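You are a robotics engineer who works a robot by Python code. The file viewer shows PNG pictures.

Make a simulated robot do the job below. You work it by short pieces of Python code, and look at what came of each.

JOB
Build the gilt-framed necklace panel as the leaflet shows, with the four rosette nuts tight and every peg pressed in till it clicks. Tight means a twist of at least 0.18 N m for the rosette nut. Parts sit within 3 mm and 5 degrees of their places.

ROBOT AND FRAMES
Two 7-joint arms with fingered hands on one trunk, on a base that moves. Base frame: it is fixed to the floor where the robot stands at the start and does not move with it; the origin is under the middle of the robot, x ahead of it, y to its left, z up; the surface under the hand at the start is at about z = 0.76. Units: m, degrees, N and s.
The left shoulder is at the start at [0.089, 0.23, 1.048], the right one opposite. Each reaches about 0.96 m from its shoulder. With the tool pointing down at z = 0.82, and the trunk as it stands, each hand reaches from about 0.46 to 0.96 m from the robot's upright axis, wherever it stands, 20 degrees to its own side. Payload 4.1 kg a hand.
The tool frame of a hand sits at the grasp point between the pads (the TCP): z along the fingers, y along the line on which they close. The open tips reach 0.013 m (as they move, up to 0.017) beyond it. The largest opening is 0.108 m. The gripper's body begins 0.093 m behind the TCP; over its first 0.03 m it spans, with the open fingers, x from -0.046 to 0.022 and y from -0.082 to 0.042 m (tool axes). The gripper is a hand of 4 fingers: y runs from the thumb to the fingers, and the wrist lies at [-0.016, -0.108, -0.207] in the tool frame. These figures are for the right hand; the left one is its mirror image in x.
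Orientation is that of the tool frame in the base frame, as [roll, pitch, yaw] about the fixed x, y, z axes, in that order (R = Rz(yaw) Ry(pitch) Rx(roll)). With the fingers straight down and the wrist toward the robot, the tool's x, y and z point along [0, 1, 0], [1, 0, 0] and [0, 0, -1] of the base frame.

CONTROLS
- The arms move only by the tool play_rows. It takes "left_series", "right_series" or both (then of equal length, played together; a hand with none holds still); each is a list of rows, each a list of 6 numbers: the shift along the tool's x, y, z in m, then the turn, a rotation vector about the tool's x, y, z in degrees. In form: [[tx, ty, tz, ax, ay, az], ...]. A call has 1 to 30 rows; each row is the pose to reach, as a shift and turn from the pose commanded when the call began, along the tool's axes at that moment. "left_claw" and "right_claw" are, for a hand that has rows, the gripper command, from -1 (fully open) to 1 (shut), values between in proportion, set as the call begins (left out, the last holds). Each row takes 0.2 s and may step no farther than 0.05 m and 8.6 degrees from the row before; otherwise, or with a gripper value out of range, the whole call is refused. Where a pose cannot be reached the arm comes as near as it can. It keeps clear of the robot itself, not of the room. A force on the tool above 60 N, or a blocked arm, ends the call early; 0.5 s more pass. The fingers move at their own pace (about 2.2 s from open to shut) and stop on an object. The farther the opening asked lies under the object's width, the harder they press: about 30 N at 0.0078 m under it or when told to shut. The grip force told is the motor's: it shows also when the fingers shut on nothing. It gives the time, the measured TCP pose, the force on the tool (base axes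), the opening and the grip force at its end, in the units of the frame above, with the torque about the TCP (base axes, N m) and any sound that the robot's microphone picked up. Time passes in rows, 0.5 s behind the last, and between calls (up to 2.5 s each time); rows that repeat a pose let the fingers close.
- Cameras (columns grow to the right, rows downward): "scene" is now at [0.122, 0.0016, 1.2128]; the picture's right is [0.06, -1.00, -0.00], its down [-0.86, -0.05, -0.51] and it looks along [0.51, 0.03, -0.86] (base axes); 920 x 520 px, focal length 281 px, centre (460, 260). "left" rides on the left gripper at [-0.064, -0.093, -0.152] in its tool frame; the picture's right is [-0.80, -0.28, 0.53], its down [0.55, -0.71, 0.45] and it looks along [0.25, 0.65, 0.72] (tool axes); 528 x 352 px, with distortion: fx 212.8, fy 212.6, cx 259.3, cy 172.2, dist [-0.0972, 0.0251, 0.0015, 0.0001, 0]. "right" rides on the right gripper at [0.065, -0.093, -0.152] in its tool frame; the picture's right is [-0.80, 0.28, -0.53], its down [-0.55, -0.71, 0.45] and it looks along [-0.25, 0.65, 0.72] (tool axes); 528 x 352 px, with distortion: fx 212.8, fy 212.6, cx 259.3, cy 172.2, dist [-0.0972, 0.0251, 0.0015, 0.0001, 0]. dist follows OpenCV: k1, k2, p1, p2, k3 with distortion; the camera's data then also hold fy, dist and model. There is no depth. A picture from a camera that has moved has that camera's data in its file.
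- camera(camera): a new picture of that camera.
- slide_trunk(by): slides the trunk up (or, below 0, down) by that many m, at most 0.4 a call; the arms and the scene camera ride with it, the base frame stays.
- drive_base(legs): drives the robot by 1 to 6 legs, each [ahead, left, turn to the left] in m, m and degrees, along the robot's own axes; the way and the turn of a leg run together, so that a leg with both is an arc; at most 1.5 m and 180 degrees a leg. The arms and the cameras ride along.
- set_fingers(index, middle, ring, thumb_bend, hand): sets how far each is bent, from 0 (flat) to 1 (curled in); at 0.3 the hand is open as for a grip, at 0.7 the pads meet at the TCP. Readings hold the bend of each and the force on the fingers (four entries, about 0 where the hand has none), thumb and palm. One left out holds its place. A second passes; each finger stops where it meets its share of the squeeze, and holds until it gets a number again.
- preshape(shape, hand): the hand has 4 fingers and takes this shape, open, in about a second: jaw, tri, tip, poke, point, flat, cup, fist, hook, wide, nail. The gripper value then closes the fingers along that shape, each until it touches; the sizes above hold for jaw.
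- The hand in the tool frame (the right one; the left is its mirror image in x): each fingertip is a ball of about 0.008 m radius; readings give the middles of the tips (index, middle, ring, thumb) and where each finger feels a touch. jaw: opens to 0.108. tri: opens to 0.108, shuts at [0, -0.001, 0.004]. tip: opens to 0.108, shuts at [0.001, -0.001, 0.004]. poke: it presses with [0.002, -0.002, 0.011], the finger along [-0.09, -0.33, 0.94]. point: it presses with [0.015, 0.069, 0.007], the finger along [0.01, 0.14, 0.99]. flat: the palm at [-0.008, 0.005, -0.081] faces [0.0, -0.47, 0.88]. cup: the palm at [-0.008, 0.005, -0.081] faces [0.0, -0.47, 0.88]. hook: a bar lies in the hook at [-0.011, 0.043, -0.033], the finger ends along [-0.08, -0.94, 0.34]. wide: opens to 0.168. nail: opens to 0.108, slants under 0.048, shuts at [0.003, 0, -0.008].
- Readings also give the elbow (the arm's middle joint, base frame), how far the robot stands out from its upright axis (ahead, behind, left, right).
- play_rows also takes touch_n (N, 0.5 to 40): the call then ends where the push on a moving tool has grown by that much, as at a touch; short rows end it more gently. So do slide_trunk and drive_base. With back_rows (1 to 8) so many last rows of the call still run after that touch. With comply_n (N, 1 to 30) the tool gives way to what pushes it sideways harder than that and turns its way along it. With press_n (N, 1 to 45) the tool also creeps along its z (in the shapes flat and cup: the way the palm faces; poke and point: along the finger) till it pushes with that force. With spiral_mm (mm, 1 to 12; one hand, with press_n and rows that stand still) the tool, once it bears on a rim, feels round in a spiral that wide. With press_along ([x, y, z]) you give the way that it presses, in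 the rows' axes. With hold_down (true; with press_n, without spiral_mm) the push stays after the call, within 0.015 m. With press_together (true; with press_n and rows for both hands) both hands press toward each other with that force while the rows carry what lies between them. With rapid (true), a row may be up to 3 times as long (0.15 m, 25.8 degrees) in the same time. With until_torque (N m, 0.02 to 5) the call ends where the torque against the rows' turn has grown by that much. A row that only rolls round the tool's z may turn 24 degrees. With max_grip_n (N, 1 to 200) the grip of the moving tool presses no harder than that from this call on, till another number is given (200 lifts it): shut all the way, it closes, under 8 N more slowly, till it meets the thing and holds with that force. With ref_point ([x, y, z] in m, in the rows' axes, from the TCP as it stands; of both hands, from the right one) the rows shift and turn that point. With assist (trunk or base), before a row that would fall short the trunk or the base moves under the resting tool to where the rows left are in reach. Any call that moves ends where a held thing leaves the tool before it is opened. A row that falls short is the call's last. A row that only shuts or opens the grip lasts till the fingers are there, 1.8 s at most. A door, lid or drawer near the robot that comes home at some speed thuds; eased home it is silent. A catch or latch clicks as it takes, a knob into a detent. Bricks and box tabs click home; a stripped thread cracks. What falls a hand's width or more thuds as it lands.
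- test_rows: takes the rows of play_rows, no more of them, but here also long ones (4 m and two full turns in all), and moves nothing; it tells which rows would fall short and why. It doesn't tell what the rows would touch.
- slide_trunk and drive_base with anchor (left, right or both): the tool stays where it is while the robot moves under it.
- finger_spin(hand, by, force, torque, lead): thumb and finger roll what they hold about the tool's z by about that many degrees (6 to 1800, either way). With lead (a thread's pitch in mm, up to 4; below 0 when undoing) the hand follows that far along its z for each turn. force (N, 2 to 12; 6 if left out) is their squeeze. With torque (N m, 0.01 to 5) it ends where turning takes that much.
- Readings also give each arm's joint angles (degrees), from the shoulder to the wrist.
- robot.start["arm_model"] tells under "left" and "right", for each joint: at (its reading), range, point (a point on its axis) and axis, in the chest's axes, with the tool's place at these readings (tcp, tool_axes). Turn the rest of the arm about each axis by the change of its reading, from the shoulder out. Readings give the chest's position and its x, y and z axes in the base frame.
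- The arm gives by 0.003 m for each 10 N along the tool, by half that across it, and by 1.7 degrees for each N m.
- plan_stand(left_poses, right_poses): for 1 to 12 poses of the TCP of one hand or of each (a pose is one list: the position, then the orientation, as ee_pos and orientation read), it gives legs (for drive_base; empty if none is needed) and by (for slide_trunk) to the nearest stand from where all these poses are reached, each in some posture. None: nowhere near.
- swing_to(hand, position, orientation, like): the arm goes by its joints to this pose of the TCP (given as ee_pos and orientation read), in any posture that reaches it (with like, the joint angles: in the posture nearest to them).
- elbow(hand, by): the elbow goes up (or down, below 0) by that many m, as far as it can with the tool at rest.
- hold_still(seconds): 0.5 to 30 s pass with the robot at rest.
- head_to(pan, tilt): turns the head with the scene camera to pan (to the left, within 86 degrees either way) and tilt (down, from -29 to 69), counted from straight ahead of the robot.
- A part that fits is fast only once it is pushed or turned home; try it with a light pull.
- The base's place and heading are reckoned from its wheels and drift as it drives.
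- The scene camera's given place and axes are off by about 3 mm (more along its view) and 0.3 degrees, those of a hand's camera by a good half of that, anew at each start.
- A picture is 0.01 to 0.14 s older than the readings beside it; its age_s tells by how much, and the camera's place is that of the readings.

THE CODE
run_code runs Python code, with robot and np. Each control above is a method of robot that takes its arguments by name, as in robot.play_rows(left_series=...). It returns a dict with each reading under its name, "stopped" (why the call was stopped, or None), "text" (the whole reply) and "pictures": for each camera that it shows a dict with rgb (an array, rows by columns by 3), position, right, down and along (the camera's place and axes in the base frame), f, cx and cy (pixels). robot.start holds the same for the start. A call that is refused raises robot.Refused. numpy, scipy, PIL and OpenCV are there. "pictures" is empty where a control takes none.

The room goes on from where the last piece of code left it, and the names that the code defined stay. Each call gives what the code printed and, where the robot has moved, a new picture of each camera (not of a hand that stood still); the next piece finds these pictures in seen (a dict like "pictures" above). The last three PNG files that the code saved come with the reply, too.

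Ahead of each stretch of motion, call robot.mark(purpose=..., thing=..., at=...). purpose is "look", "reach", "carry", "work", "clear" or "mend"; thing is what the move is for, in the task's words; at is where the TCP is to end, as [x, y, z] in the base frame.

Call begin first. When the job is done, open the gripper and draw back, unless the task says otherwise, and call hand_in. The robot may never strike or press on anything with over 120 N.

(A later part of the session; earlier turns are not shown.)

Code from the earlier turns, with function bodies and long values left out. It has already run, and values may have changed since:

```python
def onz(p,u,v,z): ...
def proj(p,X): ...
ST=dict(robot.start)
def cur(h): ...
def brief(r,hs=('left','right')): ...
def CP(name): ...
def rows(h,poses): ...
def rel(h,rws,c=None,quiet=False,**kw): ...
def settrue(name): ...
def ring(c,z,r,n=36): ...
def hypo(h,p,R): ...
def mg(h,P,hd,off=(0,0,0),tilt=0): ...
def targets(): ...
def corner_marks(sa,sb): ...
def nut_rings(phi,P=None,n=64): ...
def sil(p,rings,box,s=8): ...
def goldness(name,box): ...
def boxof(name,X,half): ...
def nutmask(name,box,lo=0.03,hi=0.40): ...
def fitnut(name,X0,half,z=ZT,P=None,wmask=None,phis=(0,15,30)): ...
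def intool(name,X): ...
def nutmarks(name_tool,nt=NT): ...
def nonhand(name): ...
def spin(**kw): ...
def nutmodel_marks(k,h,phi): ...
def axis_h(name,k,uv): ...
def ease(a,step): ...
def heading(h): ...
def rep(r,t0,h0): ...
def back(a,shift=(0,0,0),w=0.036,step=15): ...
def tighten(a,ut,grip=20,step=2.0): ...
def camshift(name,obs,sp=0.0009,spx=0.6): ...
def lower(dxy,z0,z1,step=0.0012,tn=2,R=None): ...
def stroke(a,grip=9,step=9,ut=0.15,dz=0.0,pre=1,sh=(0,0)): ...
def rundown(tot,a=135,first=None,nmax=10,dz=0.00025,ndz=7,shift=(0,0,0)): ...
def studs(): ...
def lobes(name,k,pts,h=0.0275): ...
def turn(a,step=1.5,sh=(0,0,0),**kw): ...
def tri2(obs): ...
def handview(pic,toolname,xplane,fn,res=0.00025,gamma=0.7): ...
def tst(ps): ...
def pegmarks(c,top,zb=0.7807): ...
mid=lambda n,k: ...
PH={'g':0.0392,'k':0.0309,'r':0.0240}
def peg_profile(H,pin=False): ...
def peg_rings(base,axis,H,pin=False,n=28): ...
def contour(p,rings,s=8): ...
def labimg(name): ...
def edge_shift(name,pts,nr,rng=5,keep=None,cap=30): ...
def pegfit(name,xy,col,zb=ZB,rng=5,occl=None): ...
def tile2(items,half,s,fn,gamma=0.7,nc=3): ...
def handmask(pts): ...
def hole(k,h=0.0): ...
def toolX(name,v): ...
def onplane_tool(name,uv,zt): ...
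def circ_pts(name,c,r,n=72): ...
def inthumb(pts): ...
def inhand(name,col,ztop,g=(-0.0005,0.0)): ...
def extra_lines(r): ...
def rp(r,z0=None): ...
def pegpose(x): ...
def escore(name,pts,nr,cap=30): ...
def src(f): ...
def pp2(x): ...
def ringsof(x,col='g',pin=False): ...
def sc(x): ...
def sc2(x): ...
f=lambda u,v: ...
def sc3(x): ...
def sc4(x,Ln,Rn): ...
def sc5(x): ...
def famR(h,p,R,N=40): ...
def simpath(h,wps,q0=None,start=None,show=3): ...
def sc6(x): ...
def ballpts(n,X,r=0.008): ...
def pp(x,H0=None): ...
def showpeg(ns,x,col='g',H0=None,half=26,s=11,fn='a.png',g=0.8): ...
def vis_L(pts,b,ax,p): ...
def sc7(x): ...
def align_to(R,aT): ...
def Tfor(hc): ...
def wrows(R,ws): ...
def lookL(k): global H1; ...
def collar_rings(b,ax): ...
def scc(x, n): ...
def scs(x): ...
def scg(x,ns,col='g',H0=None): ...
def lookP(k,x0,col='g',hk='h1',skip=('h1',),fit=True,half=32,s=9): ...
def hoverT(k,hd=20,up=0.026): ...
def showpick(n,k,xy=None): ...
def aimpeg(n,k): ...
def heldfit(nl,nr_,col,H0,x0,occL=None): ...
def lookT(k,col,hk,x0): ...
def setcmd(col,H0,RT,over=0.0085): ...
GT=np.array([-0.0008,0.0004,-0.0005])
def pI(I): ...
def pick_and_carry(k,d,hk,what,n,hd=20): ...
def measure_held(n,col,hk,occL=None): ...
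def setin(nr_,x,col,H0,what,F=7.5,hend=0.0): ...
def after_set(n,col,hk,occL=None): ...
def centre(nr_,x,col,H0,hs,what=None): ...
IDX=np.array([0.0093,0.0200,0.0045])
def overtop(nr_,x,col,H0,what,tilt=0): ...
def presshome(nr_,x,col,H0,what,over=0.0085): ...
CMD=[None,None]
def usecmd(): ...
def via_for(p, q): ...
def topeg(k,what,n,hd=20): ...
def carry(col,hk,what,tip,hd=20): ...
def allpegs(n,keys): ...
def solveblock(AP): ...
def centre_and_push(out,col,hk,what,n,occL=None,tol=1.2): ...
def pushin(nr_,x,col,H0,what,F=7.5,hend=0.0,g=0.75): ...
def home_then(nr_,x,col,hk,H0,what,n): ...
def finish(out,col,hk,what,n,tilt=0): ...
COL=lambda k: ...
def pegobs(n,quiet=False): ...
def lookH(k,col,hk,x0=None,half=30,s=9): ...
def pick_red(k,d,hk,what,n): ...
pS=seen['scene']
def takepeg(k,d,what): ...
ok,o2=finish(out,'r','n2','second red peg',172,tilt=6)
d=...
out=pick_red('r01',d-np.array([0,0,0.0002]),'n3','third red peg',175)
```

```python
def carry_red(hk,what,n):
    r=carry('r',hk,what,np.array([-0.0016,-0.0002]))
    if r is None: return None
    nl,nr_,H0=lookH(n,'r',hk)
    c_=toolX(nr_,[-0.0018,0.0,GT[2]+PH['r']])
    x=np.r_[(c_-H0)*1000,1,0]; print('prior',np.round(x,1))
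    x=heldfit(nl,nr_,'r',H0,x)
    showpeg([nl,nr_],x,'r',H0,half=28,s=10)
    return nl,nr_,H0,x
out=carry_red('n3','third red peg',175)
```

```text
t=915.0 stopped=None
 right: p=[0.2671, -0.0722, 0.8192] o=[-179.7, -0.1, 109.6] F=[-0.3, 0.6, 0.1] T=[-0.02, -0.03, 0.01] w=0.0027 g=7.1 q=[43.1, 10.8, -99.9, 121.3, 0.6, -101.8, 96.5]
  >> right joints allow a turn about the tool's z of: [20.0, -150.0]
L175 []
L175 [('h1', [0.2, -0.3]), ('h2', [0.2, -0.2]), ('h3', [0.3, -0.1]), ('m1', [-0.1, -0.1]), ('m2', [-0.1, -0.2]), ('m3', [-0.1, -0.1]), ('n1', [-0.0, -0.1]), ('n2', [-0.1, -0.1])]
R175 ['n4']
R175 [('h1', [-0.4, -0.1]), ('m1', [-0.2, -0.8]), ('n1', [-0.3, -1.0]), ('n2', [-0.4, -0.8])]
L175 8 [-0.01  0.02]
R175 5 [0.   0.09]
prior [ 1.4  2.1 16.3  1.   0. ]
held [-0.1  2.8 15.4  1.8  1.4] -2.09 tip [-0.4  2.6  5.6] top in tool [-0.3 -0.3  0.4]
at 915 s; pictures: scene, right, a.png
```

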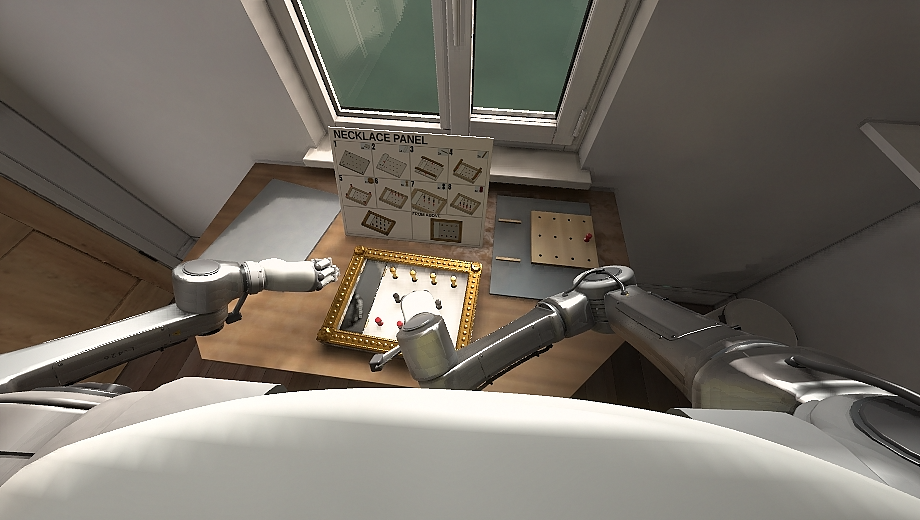

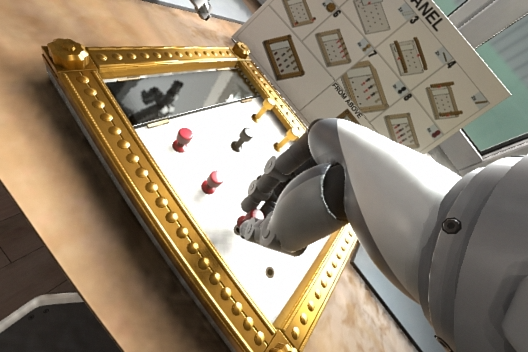

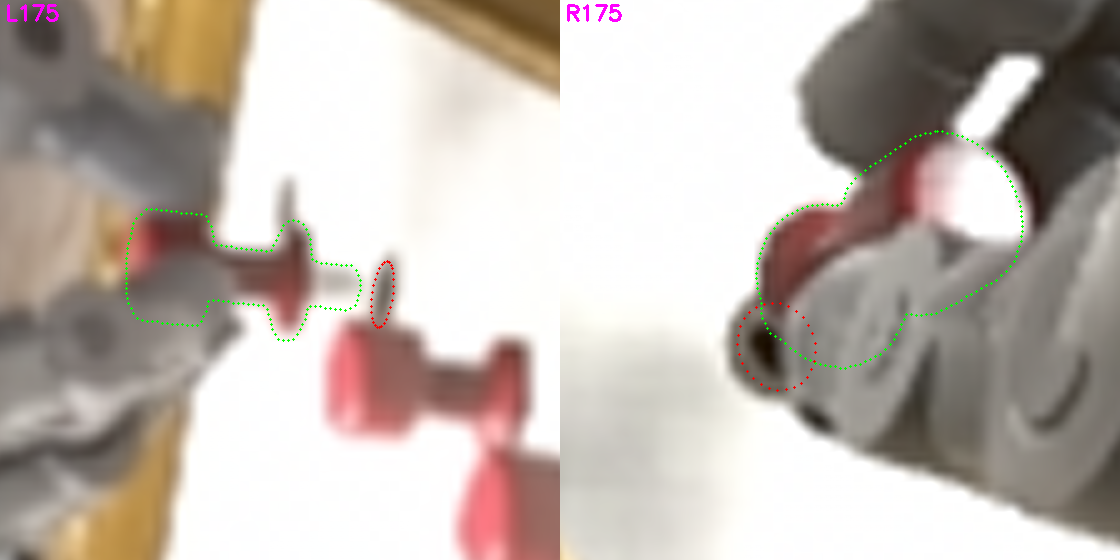

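```python
nl,nr_,H0,x=out; x=x.copy(); x[1]-=0.3
out=centre_and_push((nl,nr_,H0,x),'r','n3','third red peg',176,tol=1.6)
```

```text
L176 []
L176 [('h1', [0.2, -0.3]), ('h2', [0.2, -0.2]), ('m1', [-0.1, -0.1]), ('m2', [-0.2, -0.2]), ('m3', [-0.0, -0.1]), ('n1', [0.0, -0.1]), ('n2', [0.0, -0.1])]
R176 ['n4']
R176 [('h1', [-0.1, -0.2]), ('m1', [-0.0, -1.2]), ('n1', [-0.1, -1.3]), ('n2', [-0.2, -1.2])]
L176 7 [-0.01  0.02]
R176 5 [-0.04  0.1 ]
held [ 0.  -0.  11.8  0.7 -0.2] -1.91 tip [-0.1 -0.   2. ] top in tool [ 0.1 -0.1  0.3]
t=918.1 stopped=stopped in row 7 (right hand): the force on the tool changed by as much as was asked; the commanded pose now lies on the row's line, as far along as the tool got
 right: p=[0.2675, -0.0751, 0.814] o=[177.9, -0.8, 109.6] F=[-0.4, 1.3, 1.6] T=[0.01, 0.03, 0.02] w=0.0027 g=10.8 q=[42.3, 11.7, -101.6, 120.8, -3.2, -100.4, 97.4]
  >> right joints allow a turn about the tool's z of: [20.0, -170.0]
  >> stopped in row 7 (right hand): the force on the tool changed by as much as was asked; the commanded pose now lies on the row's line, as far along as the tool got
  tips [[0.0099, 0.0061, 0.0035], [-0.009, 0.0076, 0.0052], [-0.0268, -0.0041, -0.0708], [-0.0002, -0.0136, 0.0029]] [5.1, 9.2, 0.0, 0.0, 10.7, 0.0]
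[[0.0053, 0.0025, 0.0042], [-0.0058, 0.0039, 0.0049], None, [-0.0003, -0.008, 0.0037]]
L177 []
L177 [('h1', [0.0, -0.3]), ('h2', [0.0, -0.1]), ('h3', [0.1, 0.1]), ('m1', [-0.3, -0.1]), ('m2', [-0.4, -0.1]), ('m3', [-0.3, 0.0]), ('n1', [-0.3, -0.1]), ('n2', [-0.3, -0.0])]
R177 ['n4']
R177 [('h1', [-0.3, 0.6]), ('m1', [-0.1, -0.1]), ('n1', [-0.1, -0.2]), ('n2', [-0.1, -0.1])]
L177 8 [0.01 0.01]
R177 5 [-0.04  0.01]
held [-0.3 -0.7  4.4 -3.7  4.5] -1.48 tip [ 0.4 -1.5 -5.4] top in tool [ 1.6 -2.6  5.7]
at 918 s; pictures: scene, right, b.png, a.png
```

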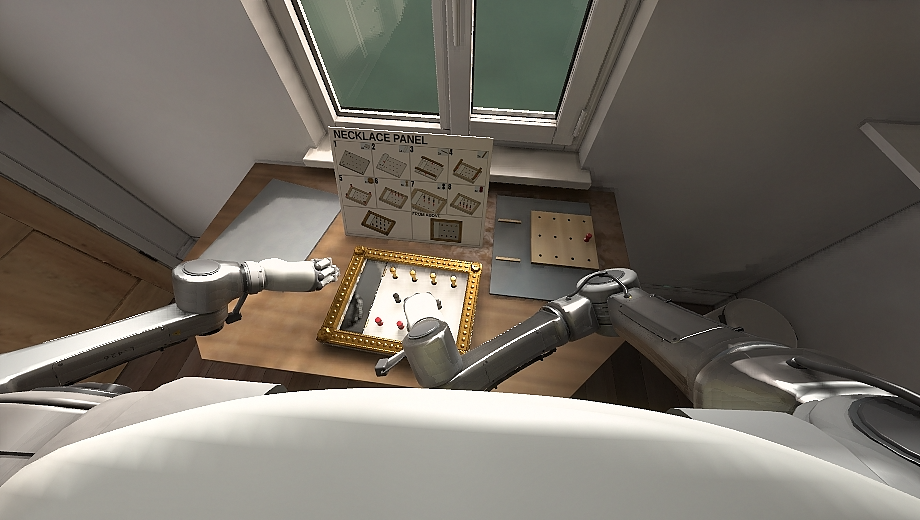

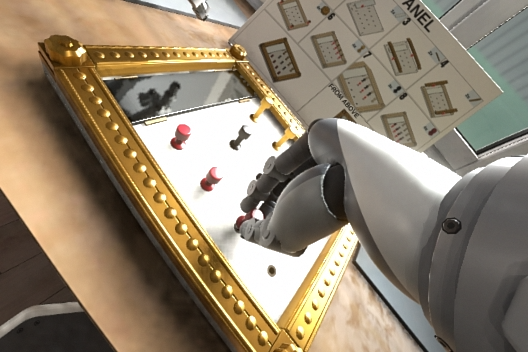

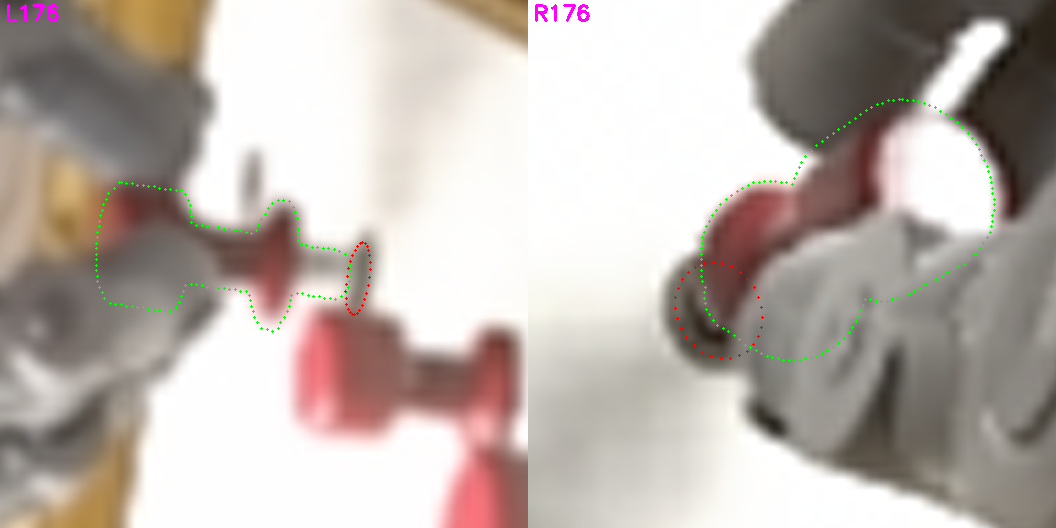

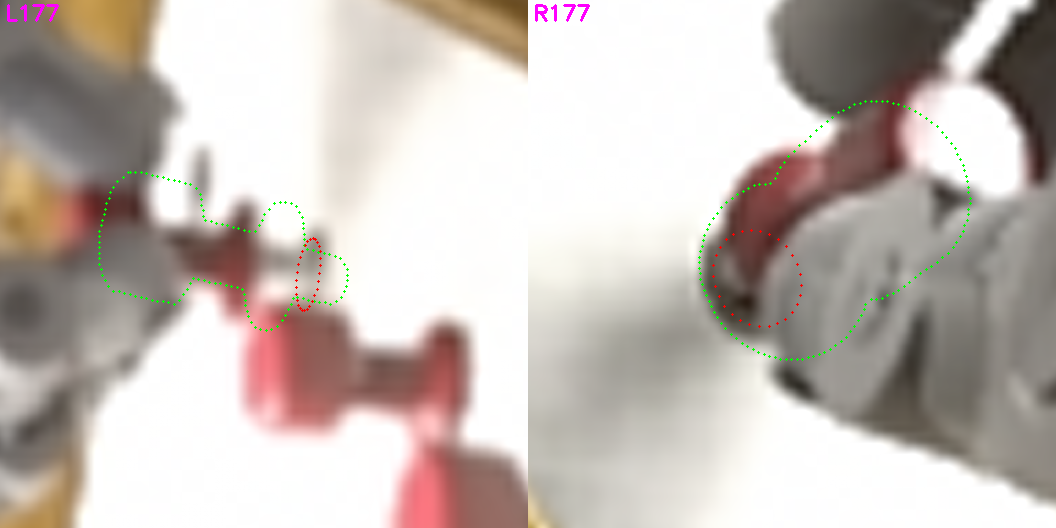

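```python
nl,nr_,H0,x=out
for x0 in ([-0.5,1.5,10,2,-3],[0,0.5,10,2,-1]):
    x=heldfit(nl,nr_,'r',H0,np.array(x0,float))
showpeg([nl,nr_],x,'r',H0,half=18,s=15,g=1.0)
b,ax=pp(x,H0)
tile2([(n,tuple(np.ravel(proj(CP(n),b))),[]) for n in ('L176','R176',nl,nr_)],16,16,'b.png',gamma=1.0,nc=2)
```

```text
held [-0.1  0.5  9.   3.8 -3.4] -2.17 tip [-0.7  1.1 -0.8] top in tool [-1.5 -0.1  1.1]
held [-0.   0.5  8.9  4.7 -4.1] -2.2 tip [-0.8  1.2 -0.8] top in tool [-1.9  0.2  1.2]
at 918 s; pictures: a.png, b.png
```

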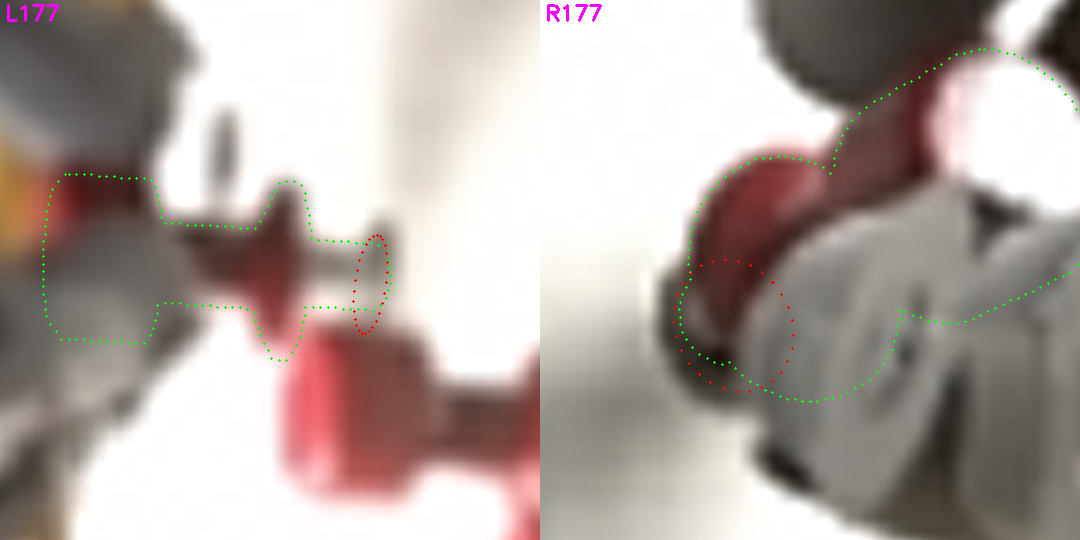

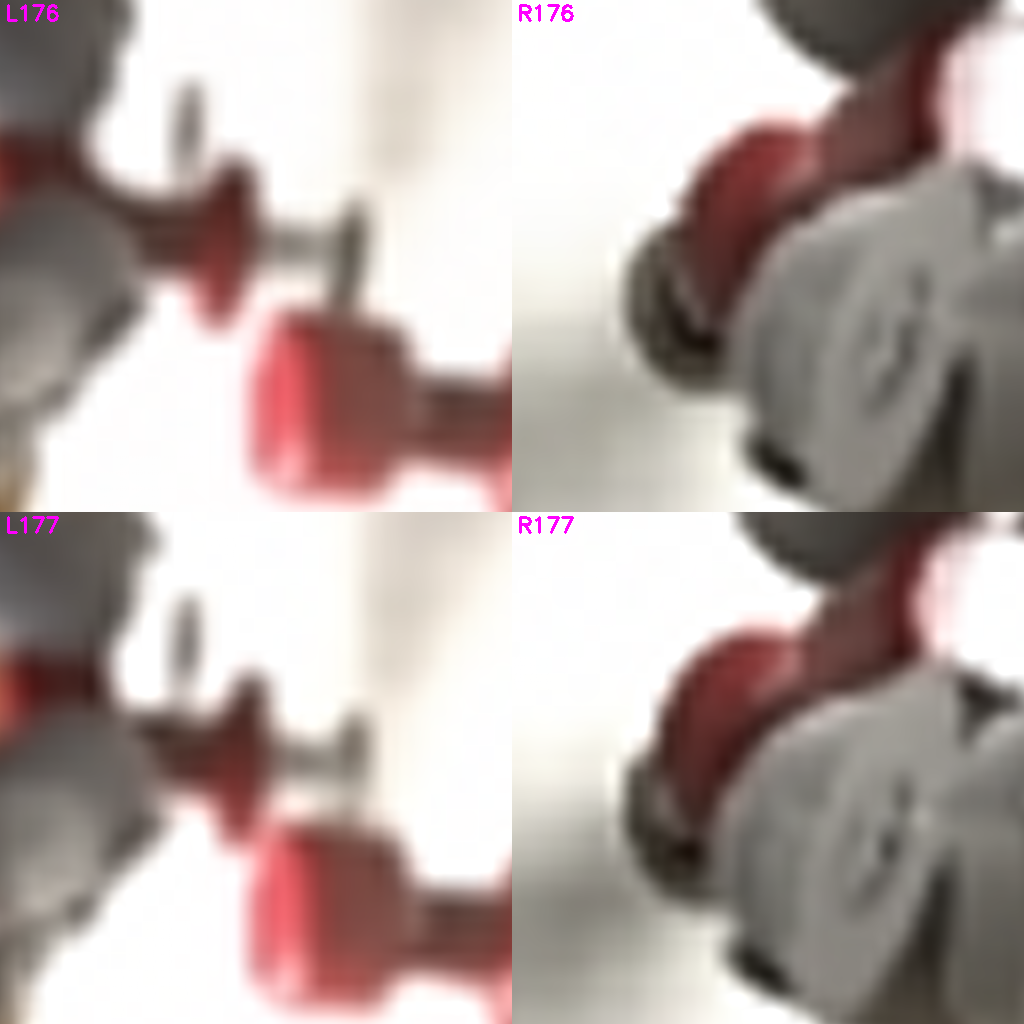

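```python
p=CP(nr_); u0=np.ravel(proj(p,H0))
for du in ((0,-1),(1,0),(0.45,-1.4)):
    print(du,np.round((onz(p,u0[0]+du[0],u0[1]+du[1],H0[2])-H0)*1000,2))
def ringfit(n,H0,lo=140,hi=290,r=0.0055):
    p=CP(n); t=np.linspace(0,2*np.pi,72,endpoint=False); uv=proj(p,H0+r*np.c_[np.cos(t),np.sin(t),0*t])
    tn=np.roll(uv,-1,0)-np.roll(uv,1,0); tn/=np.linalg.norm(tn,axis=1)[:,None]; nr=np.c_[-tn[:,1],tn[:,0]]
    rl=uv-uv.mean(0); an=np.degrees(np.arctan2(-rl[:,1],rl[:,0]))%360; k=(an>lo)&(an<hi)
    d,s=edge_shift(n,uv,nr,2,k,cap=90); u0=np.ravel(proj(p,H0))
    return d,s,(onz(p,u0[0]+d[0],u0[1]+d[1],H0[2])-H0)*1000
for n,hk in (('R177','n3'),('R176','n3'),('R170','n2'),('R164','n1'),('R143','m1'),('R129','h3')):
    print(n,[np.round(v,2) for v in ringfit(n,hole(hk))])
for r_ in (0.005,0.0053,0.0056): print(r_,[np.round(v,2) for v in ringfit('R149',hole('m2'),lo=30,hi=330,r=r_)],[np.round(v,2) for v in ringfit('R149',hole('m2'),r=r_)])
```

```text
(0, -1) [0.78 0.68 0.  ]
(1, 0) [ 0.86 -0.75  0.  ]
(0.45, -1.4) [1.48 0.62 0.  ]
R177 [array([-0.22,  0.48]), np.float64(0.42), array([-0.56, -0.16,  0.  ])]
R176 [array([-0.25,  0.14]), np.float64(0.47), array([-0.33,  0.09,  0.  ])]
R170 [array([-0.32, -0.05]), np.float64(0.44), array([-0.25,  0.28,  0.  ])]
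R164 [array([-0.06,  0.24]), np.float64(0.39), array([-0.24, -0.12,  0.  ])]
R143 [array([-0.23,  0.07]), np.float64(0.43), array([-0.26,  0.13,  0.  ])]
R129 [array([-0.1 ,  0.12]), np.float64(0.4), array([-0.19, -0.01,  0.  ])]
0.005 [array([-0.52,  0.1 ]), np.float64(0.49), array([-0.54,  0.33,  0.  ])] [array([-0.44,  0.41]), np.float64(0.55), array([-0.7 ,  0.04,  0.  ])]
0.0053 [array([-0.21,  0.07]), np.float64(0.52), array([-0.24,  0.11,  0.  ])] [array([-0.19,  0.26]), np.float64(0.55), array([-0.38, -0.04,  0.  ])]
0.0056 [array([-0.02,  0.05]), np.float64(0.52), array([-0.05, -0.02,  0.  ])] [array([0.09, 0.19]), np.float64(0.55), array([-0.07, -0.22,  0.  ])]
at 918 s; pictures: none, as the robot has not moved
```

```python
x=np.array([0.3,1.25,9.3,3.3,-3.5])
pT,RT,ps_=centre(nr_,x,'r',H0,[0.0118,0.0115])
robot.mark(purpose='mend',thing='third red peg on the rim of its hole',at=[float(v) for v in ps_[-1][0]])
r=rel('right',rows('right',[(pT+[0,0,0.0025],RT)]+ps_))
nl,nr_,H0=lookH(178,'r','n3')
x=heldfit(nl,nr_,'r',H0,np.array([0,0,11.3,0.5,-0.5])); print(ringfit(nr_,H0,r=0.0056))
showpeg([nl,nr_],x,'r',H0,half=18,s=15,g=1.0)
```

```text
t=919.2 stopped=None
 right: p=[0.2652, -0.0757, 0.8141] o=[176.2, 3.7, 109.7] F=[-0.1, -0.7, -0.1] T=[0.03, 0.02, 0.0] w=0.0025 g=10.2 q=[42.8, 9.2, -103.2, 119.5, -4.1, -105.1, 96.2]
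  >> right joints allow a turn about the tool's z of: [30.0, -150.0]
  tips [[0.0099, 0.0061, 0.0035], [-0.009, 0.0076, 0.0052], [-0.0268, -0.0041, -0.0708], [-0.0002, -0.0136, 0.0029]] [5.0, 9.1, 0.1, 0.0, 10.4, 0.0]
L178 []
L178 [('h1', [-0.0, -0.3]), ('h2', [0.1, -0.1]), ('h3', [0.2, 0.1]), ('m1', [-0.3, -0.0]), ('m2', [-0.4, -0.0]), ('m3', [-0.3, 0.0]), ('n1', [-0.3, -0.0]), ('n2', [-0.4, 0.1])]
R178 ['n4']
R178 [('h1', [-0.3, 0.3]), ('m1', [-0.1, -0.2]), ('n1', [-0.2, -0.1]), ('n2', [-0.1, -0.2])]
L178 8 [0.   0.01]
R178 5 [-0.01  0.05]
held [-0.3 -0.7 11.3  0.7  0. ] -1.97 tip [-0.5 -0.7  1.5] top in tool [-1.   0.2  0.3]
(array([-0.2425,  0.1507]), np.float64(0.4275908209856673), array([-0.3402,  0.0805,  0.    ]))
at 919 s; pictures: scene, right, a.png
```

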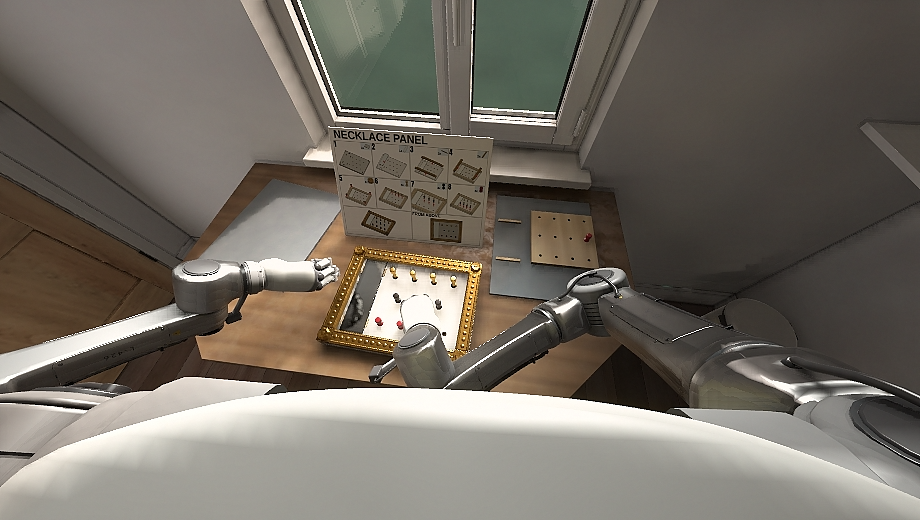

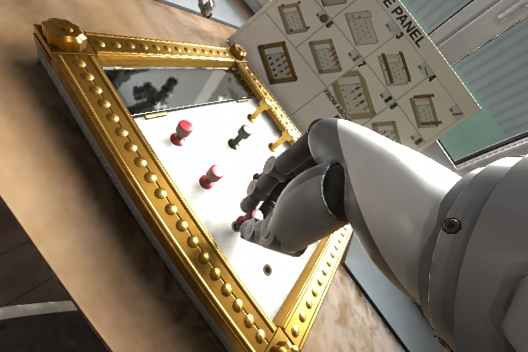

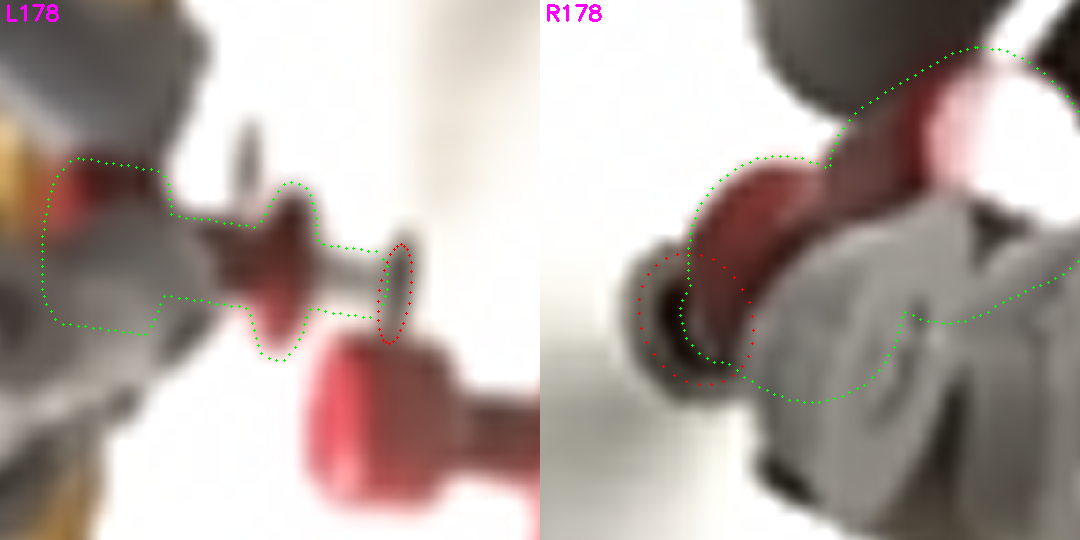

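```python
x[0]+=0.3
r=pushin(nr_,x,'r',H0,'third red peg',g=0.5)
def after_set(n,col,hk,occL=None):
    nl,nr_,H0=lookH(n,col,hk)
    c_=toolX(nr_,[-0.0015,0.0,0.0002+PH[col]]); print('collar height by the hand',round((c_-H0)[2]*1000,1))
    x=heldfit(nl,nr_,col,H0,np.array([0,0,(c_-H0)[2]*1000,0,0.]),occL)
    showpeg([nl,nr_],x,col,H0,half=24,s=11); return nl,nr_,H0,x
out=after_set(179,'r','n3')
```

```text
t=921.7 stopped=stopped in row 10 (right hand): the force on the tool changed by as much as was asked; the commanded pose now lies on the row's line, as far along as the tool got
 right: p=[0.2663, -0.0758, 0.8088] o=[176.3, 3.7, 109.7] F=[0.3, -0.2, -0.1] T=[-0.02, 0.01, 0.03] w=0.0037 g=10.7 q=[42.3, 9.2, -103.4, 118.5, -4.6, -104.1, 96.2]
  >> right joints allow a turn about the tool's z of: [30.0, -150.0]
  >> stopped in row 10 (right hand): the force on the tool changed by as much as was asked; the commanded pose now lies on the row's line, as far along as the tool got
  tips [[0.0085, 0.0054, 0.0036], [-0.009, 0.0076, 0.0052], [-0.0268, -0.0041, -0.0708], [-0.0002, -0.0136, 0.0029]] [5.6, 9.6, 0.0, 0.0, 10.6, 0.1]
[[0.0046, 0.0026, 0.004], [-0.0063, 0.0037, 0.0049], None, [-0.0011, -0.0095, 0.0037]]
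L179 []
L179 [('h1', [0.1, -0.4]), ('h2', [0.0, -0.2]), ('h3', [0.2, 0.1]), ('m1', [-0.3, -0.0]), ('m2', [-0.4, -0.0]), ('m3', [-0.3, 0.0]), ('n1', [-0.3, -0.1]), ('n2', [-0.4, -0.1])]
R179 ['n4']
R179 [('h1', [-0.1, 0.2]), ('m1', [0.4, -0.7]), ('n1', [0.4, -0.7]), ('n2', [0.4, -0.8])]
L179 8 [0.   0.01]
R179 5 [-0.04  0.07]
collar height by the hand 5.1
held [-0.6  0.1  3.8  2.1 -2.3] -2.15 tip [-0.9  0.5 -6. ] top in tool [-2.   0.1  1.4]
at 922 s; pictures: scene, right, a.png
```

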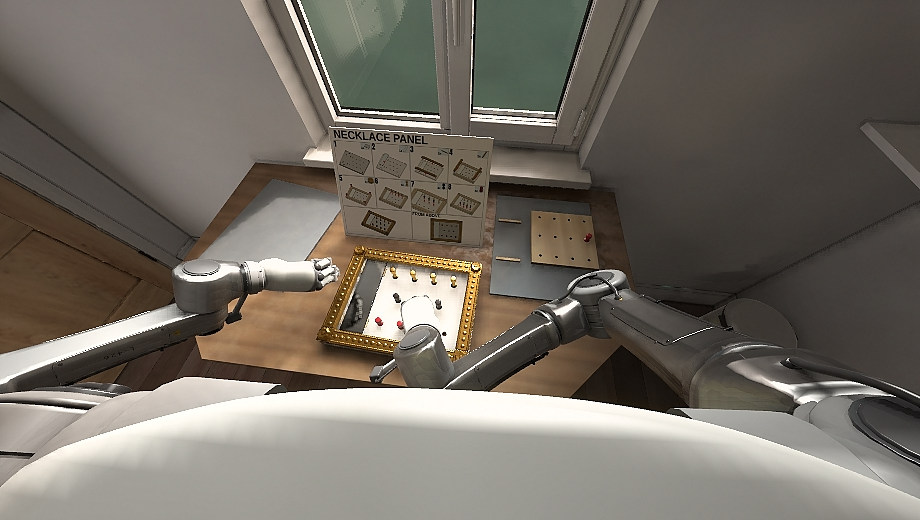

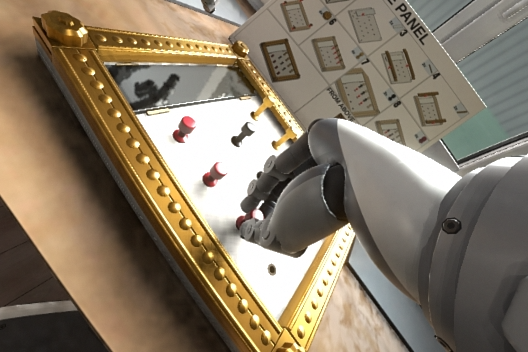

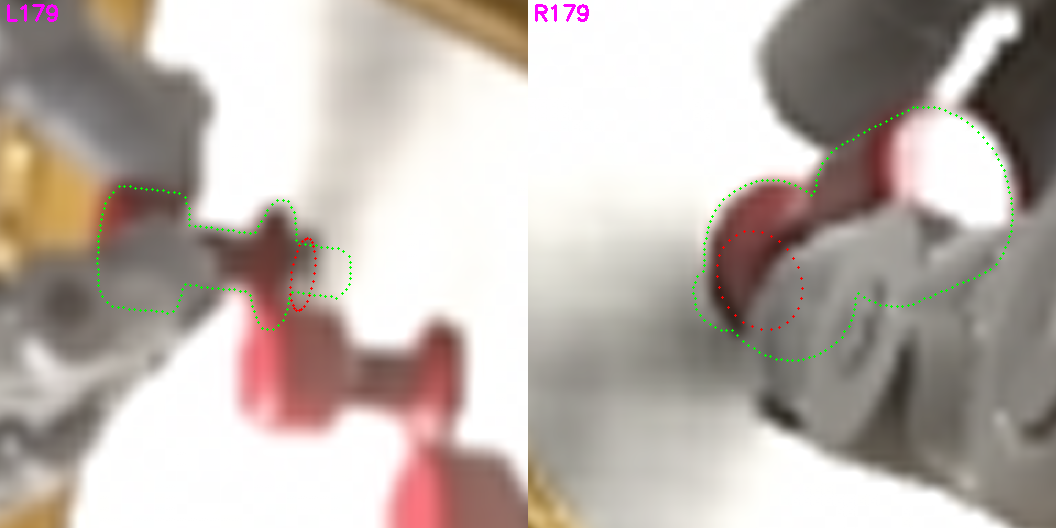

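```python
def presshome(nr_,x,col,H0,what,over=0.0085):
    pT,RT=settrue(nr_); b,ax=pp(x,H0); top=b+PH[col]*ax
    bl=pT+RT@IDX; yv=RT[:,1].copy(); xv=RT[:,0].copy(); yv[2]=xv[2]=0
    off=-0.001*yv-0.0007*xv
    s0=top+off+[0,0,0.0105]-bl
    e=H0+[0,0,PH[col]+0.0097-over]+off+0.0015*yv-0.0007*xv-bl
    n=int(np.ceil((s0[2]-e[2])/0.0016))
    ws=[np.r_[s0[:2],min(0,s0[2]+0.002)]]+[s0+(e-s0)*i/n for i in range(0,n+1)]
    robot.mark(purpose='work',thing=what+': press till it clicks',at=[float(v) for v in H0+[0,0,PH[col]+0.0097]-RT@IDX])
    r=rel('right',wrows(RT,ws+[ws[-1]]*2),touch_n=25)
    print(ST.get('right_touch'),ST['right_mean force'])
    CMD[:]=[None if r['stopped'] else pT+e,RT]
    return r
ok,o2=finish(out,'r','n3','third red peg',180,tilt=6)
if ok: d,s_=topeg('r13','fourth red peg','R182')
```

```text
t=924.8 stopped=None
 right: p=[0.2512, -0.0941, 0.8278] o=[-174.6, 0.1, 110.0] F=[0.3, -0.4, 0.4] T=[0.0, 0.03, -0.02] w=0.0254 g=0.0 q=[40.8, 12.6, -96.9, 126.1, 4.8, -104.9, 93.3]
  >> right joints allow a turn about the tool's z of: [10.0, -160.0]
  tips [[0.0101, 0.0198, 0.0038], [-0.0089, 0.0199, 0.004], [-0.0266, -0.0085, -0.0587], [-0.0014, -0.0211, 0.0038]] [0.0, 0.0, 0.0, 0.0, 0.0, 0.1]
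L180 []
L180 [('h1', [0.2, -0.3]), ('h2', [0.2, -0.1]), ('m1', [-0.2, -0.0]), ('m2', [-0.2, -0.1]), ('m3', [-0.1, 0.0]), ('n1', [-0.0, -0.1]), ('n2', [-0.1, -0.1])]
R180 []
R180 [('h1', [0.4, 0.6]), ('h2', [0.2, 0.4]), ('m1', [0.5, -0.0]), ('n1', [0.7, 0.0]), ('n2', [0.5, 0.1])]
L180 7 [-0.01  0.01]
R180 5 [-0.03 -0.04]
peg [-0.3 -0.2  4.6 -2.   0.4] -1.57 top [-1.1 -0.  28.6] ball [-0.9 -1.6 42.8]
t=927.9 stopped=None
 right: p=[0.2528, -0.0895, 0.8176] o=[-175.3, -0.3, 110.1] F=[-2.8, -1.4, 17.0] T=[0.18, -0.2, 0.03] w=0.0242 g=0.1 q=[40.2, 12.8, -97.6, 124.4, 3.3, -102.7, 93.4]
 heard: snap
  >> right joints allow a turn about the tool's z of: [20.0, -170.0]
  >> heard: snap
  tips [[0.0091, 0.0175, 0.0038], [-0.0089, 0.0199, 0.004], [-0.0266, -0.0085, -0.0587], [-0.0014, -0.0211, 0.0038]] [16.9, 0.0, 0.1, 0.1, 0.0, 0.0]
[[0.0063, 0.0185, 0.0122], None, None, None] [-2.59, -1.5, 16.74]
L181 []
L181 [('h1', [0.1, -0.2]), ('h2', [0.2, -0.2]), ('m1', [-0.2, 0.1]), ('m2', [-0.2, 0.0]), ('m3', [-0.1, 0.1]), ('n1', [-0.0, 0.1]), ('n2', [-0.1, 0.1])]
R181 []
R181 [('h1', [-0.4, -0.2]), ('h2', [-0.3, -0.5]), ('m1', [-0.2, -0.9]), ('n1', [-0.3, -0.9]), ('n2', [-0.3, -0.9])]
L181 7 [0.   0.01]
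R181 5 [0.03 0.04]
peg [ 0.2 -0.   0.4  0.8  0. ] -1.54 top [ 0.5 -0.  24.4] ball [-1.3 -0.8 33.3]
HOME
t=931.7 stopped=None
 right: p=[0.557, -0.5228, 0.8275] o=[-179.6, -0.2, 110.1] F=[0.9, 0.1, -0.8] T=[-0.01, 0.02, 0.02] w=0.0347 g=0.0 q=[44.3, 70.4, -79.2, 106.6, 31.0, -31.8, 58.0]
  >> right joints allow a turn about the tool's z of: [140.0, -20.0]
r13 xy [ 0.5599 -0.5232] score 0.7 shift tool [-0.5  2.5 24.4]
at 932 s; pictures: scene, right, b.png, c.png, a.png
```

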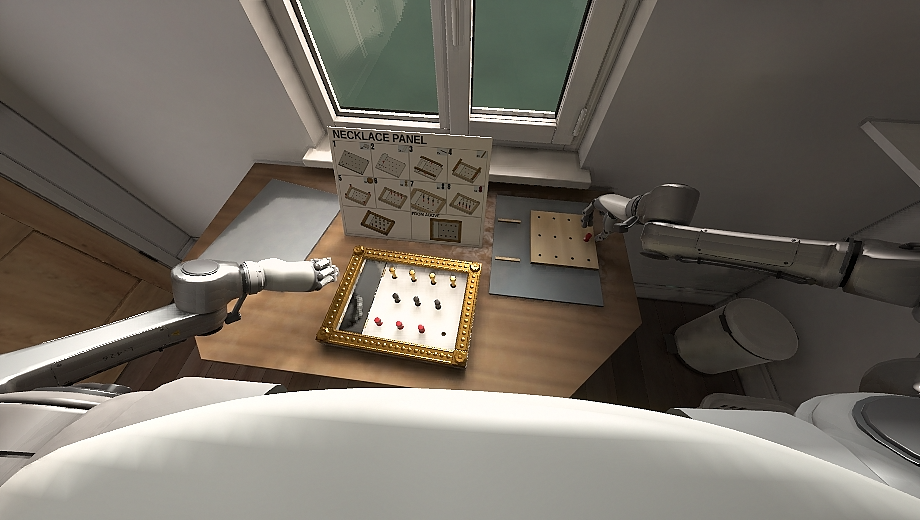

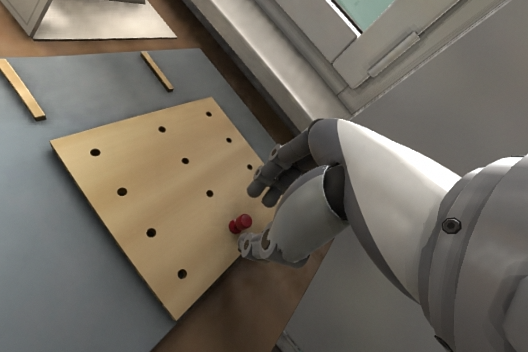

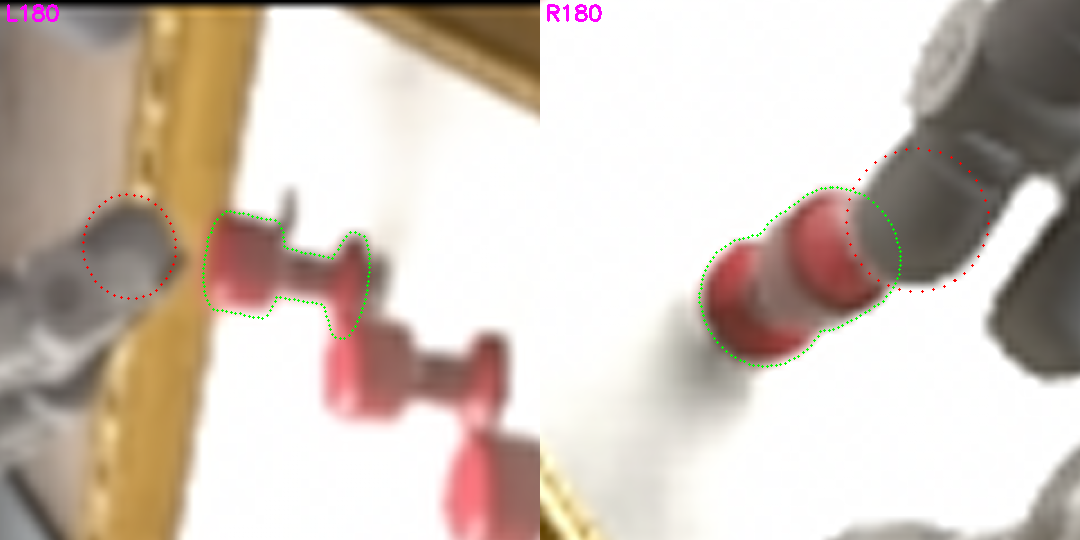

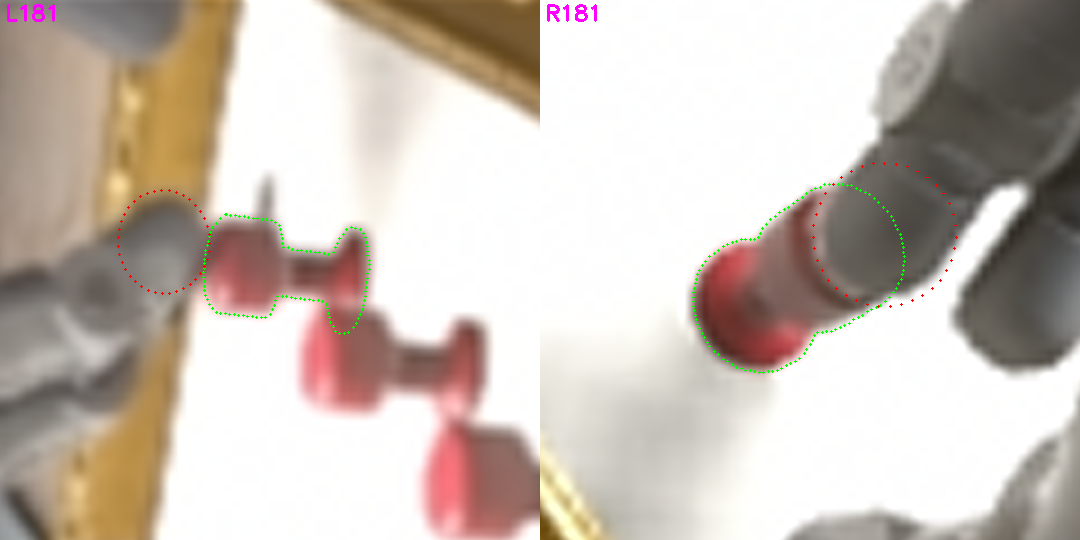

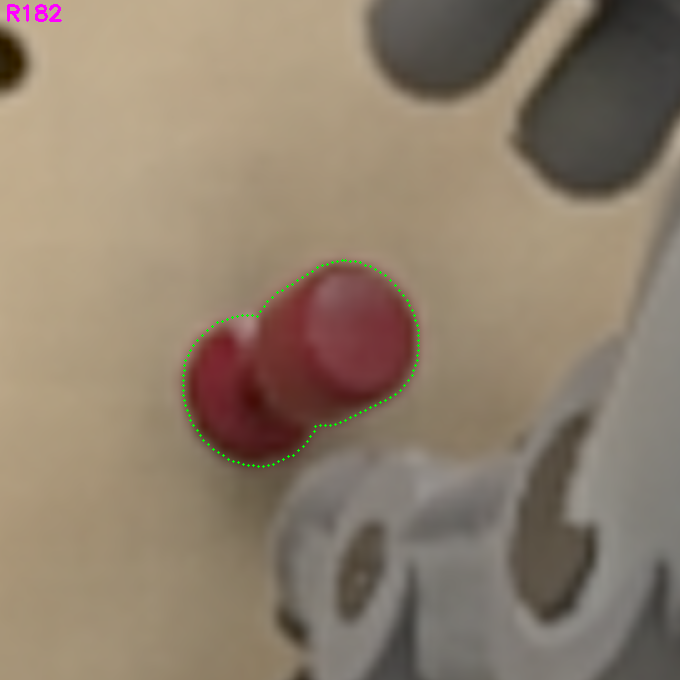

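```python
takepeg('r13',d+np.array([0.0008,0,0.0002]),'fourth red peg')
tc=ST['right_touch']
if tc[0] and tc[1] and tc[3] and ST['right_finger_force']>5: out=carry_red('n4','fourth red peg',183)
```

```text
t=935.5 stopped=None
 right: p=[0.5592, -0.5213, 0.802] o=[-179.7, -0.2, 110.1] F=[-0.1, -0.8, -0.5] T=[-0.01, 0.01, -0.01] w=0.0054 g=10.4 q=[42.2, 67.7, -78.6, 103.2, 28.8, -30.7, 58.1]
  >> right joints allow a turn about the tool's z of: [140.0, -20.0]
  tips [[0.0092, 0.0055, 0.0042], [-0.01, 0.0109, 0.0045], [-0.0275, -0.0062, -0.0692], [-0.0002, -0.013, 0.0028]] [4.6, 6.9, 0.0, 0.0, 8.8, 0.0]
[[0.0034, 0.0023, 0.0039], [-0.0056, 0.0072, 0.0041], None, [-0.0006, -0.0068, 0.0027]]
t=940.9 stopped=None
 right: p=[0.2614, -0.1267, 0.8197] o=[-179.8, 0.0, 109.9] F=[-0.6, 0.1, 0.0] T=[-0.04, -0.02, -0.01] w=0.0057 g=10.2 q=[35.9, 18.3, -98.2, 127.6, -6.4, -101.4, 89.7]
  >> right joints allow a turn about the tool's z of: [20.0, -170.0]
L183 []
L183 [('h2', [-0.1, -0.1]), ('h3', [0.0, 0.1]), ('m1', [-0.4, 0.0]), ('m2', [-0.4, -0.0]), ('m3', [-0.3, 0.0]), ('n1', [-0.4, -0.1]), ('n2', [-0.4, -0.1]), ('n3', [-0.7, -0.2])]
R183 []
R183 [('h1', [0.1, 0.3]), ('h2', [0.1, 0.2]), ('m1', [0.3, -0.3]), ('m2', [0.4, -0.4]), ('n1', [0.4, -0.3]), ('n2', [0.3, -0.3]), ('n3', [0.6, -0.3])]
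L183 8 [ 0.02 -0.  ]
R183 7 [-0.01 -0.01]
prior [ 0.4  1.3 17.4  1.   0. ]
held [ 0.1  1.3 16.7  6.3 -3.4] -1.91 tip [-1.   1.8  7. ] top in tool [-4.   1.6  0.4]
at 941 s; pictures: scene, right, a.png
```

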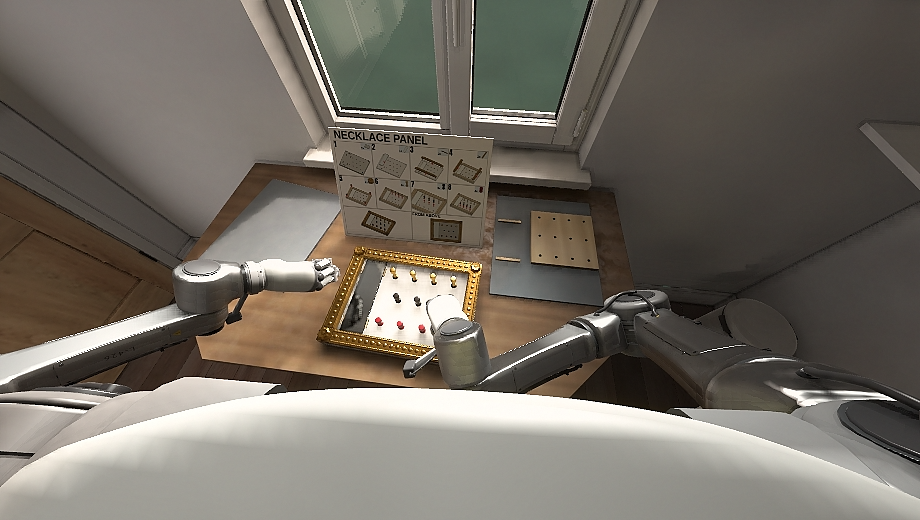

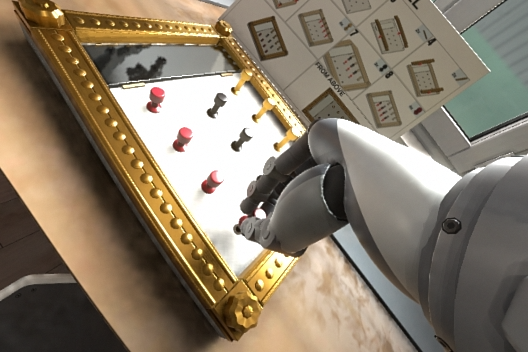

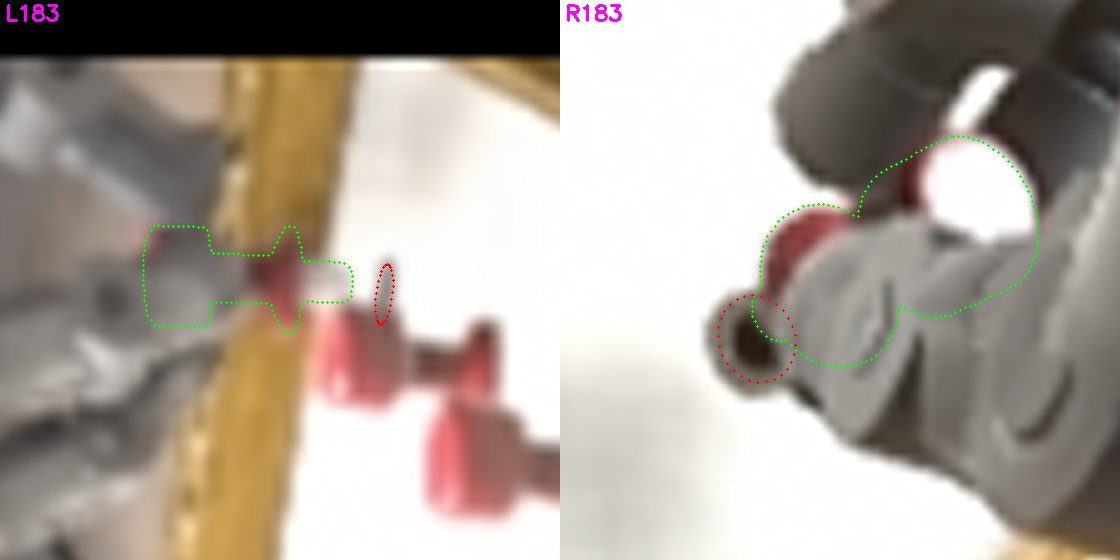

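```python
nl,nr_,H0,x=out
x=np.array([0.2,1.1,16.7,4.5,-3.0])
pT,RT,ps_=centre(nr_,x,'r',H0,[0.0145,0.0127,0.0122],'fourth red peg')
t=tst(ps_+[(ps_[-1][0]-[0,0,0.012],ps_[-1][1])]); print(t)
if 'every row' in t:
    r=rel('right',rows('right',ps_))
    nl,nr_,H0=lookH(184,'r','n4')
    x=heldfit(nl,nr_,'r',H0,np.array([0,0,12,1,-0.5])); print(ringfit(nr_,H0,r=0.0056))
    showpeg([nl,nr_],x,'r',H0,half=18,s=15,g=1.0)
    b,ax=pp(x,H0); tile2([(n,tuple(np.ravel(proj(CP(n),b))),[]) for n in (nl,nr_)],16,16,'b.png',gamma=1.0,nc=2)
```

```text
every row is in reach

t=942.0 stopped=None
 right: p=[0.2591, -0.1249, 0.816] o=[176.8, 4.5, 109.8] F=[-0.1, -0.3, 0.5] T=[-0.03, 0.02, 0.0] w=0.0057 g=10.0 q=[36.1, 15.8, -101.4, 125.1, -10.6, -105.4, 89.2]
  >> right joints allow a turn about the tool's z of: [50.0, -160.0]
  tips [[0.0098, 0.0048, 0.0037], [-0.0097, 0.0111, 0.0035], [-0.0267, -0.0044, -0.0714], [0.0, -0.0127, 0.0021]] [3.9, 7.4, 0.1, 0.0, 8.1, 0.0]
L184 []
L184 [('h1', [-0.1, -0.1]), ('h2', [-0.0, -0.0]), ('m1', [-0.4, 0.1]), ('m2', [-0.5, -0.0]), ('m3', [-0.3, 0.0]), ('n1', [-0.4, -0.0]), ('n2', [-0.4, -0.0]), ('n3', [-0.9, -0.2])]
R184 []
R184 [('h1', [0.1, 0.2]), ('h2', [0.0, 0.0]), ('m1', [0.3, -0.5]), ('m2', [0.3, -0.3]), ('n1', [0.1, -0.3]), ('n2', [0.3, -0.3]), ('n3', [0.2, 0.0])]
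L184 8 [0.03 0.  ]
R184 7 [-0.01  0.  ]
held [ 0.9  0.9 12.6  1.6  1.2] -1.95 tip [0.6 0.7 2.8] top in tool [-3.8  2.5  0.6]
(array([-0.0963,  0.5805]), np.float64(0.49744817325887164), array([-0.5405, -0.3269,  0.    ]))
at 942 s; pictures: scene, right, a.png, b.png
```

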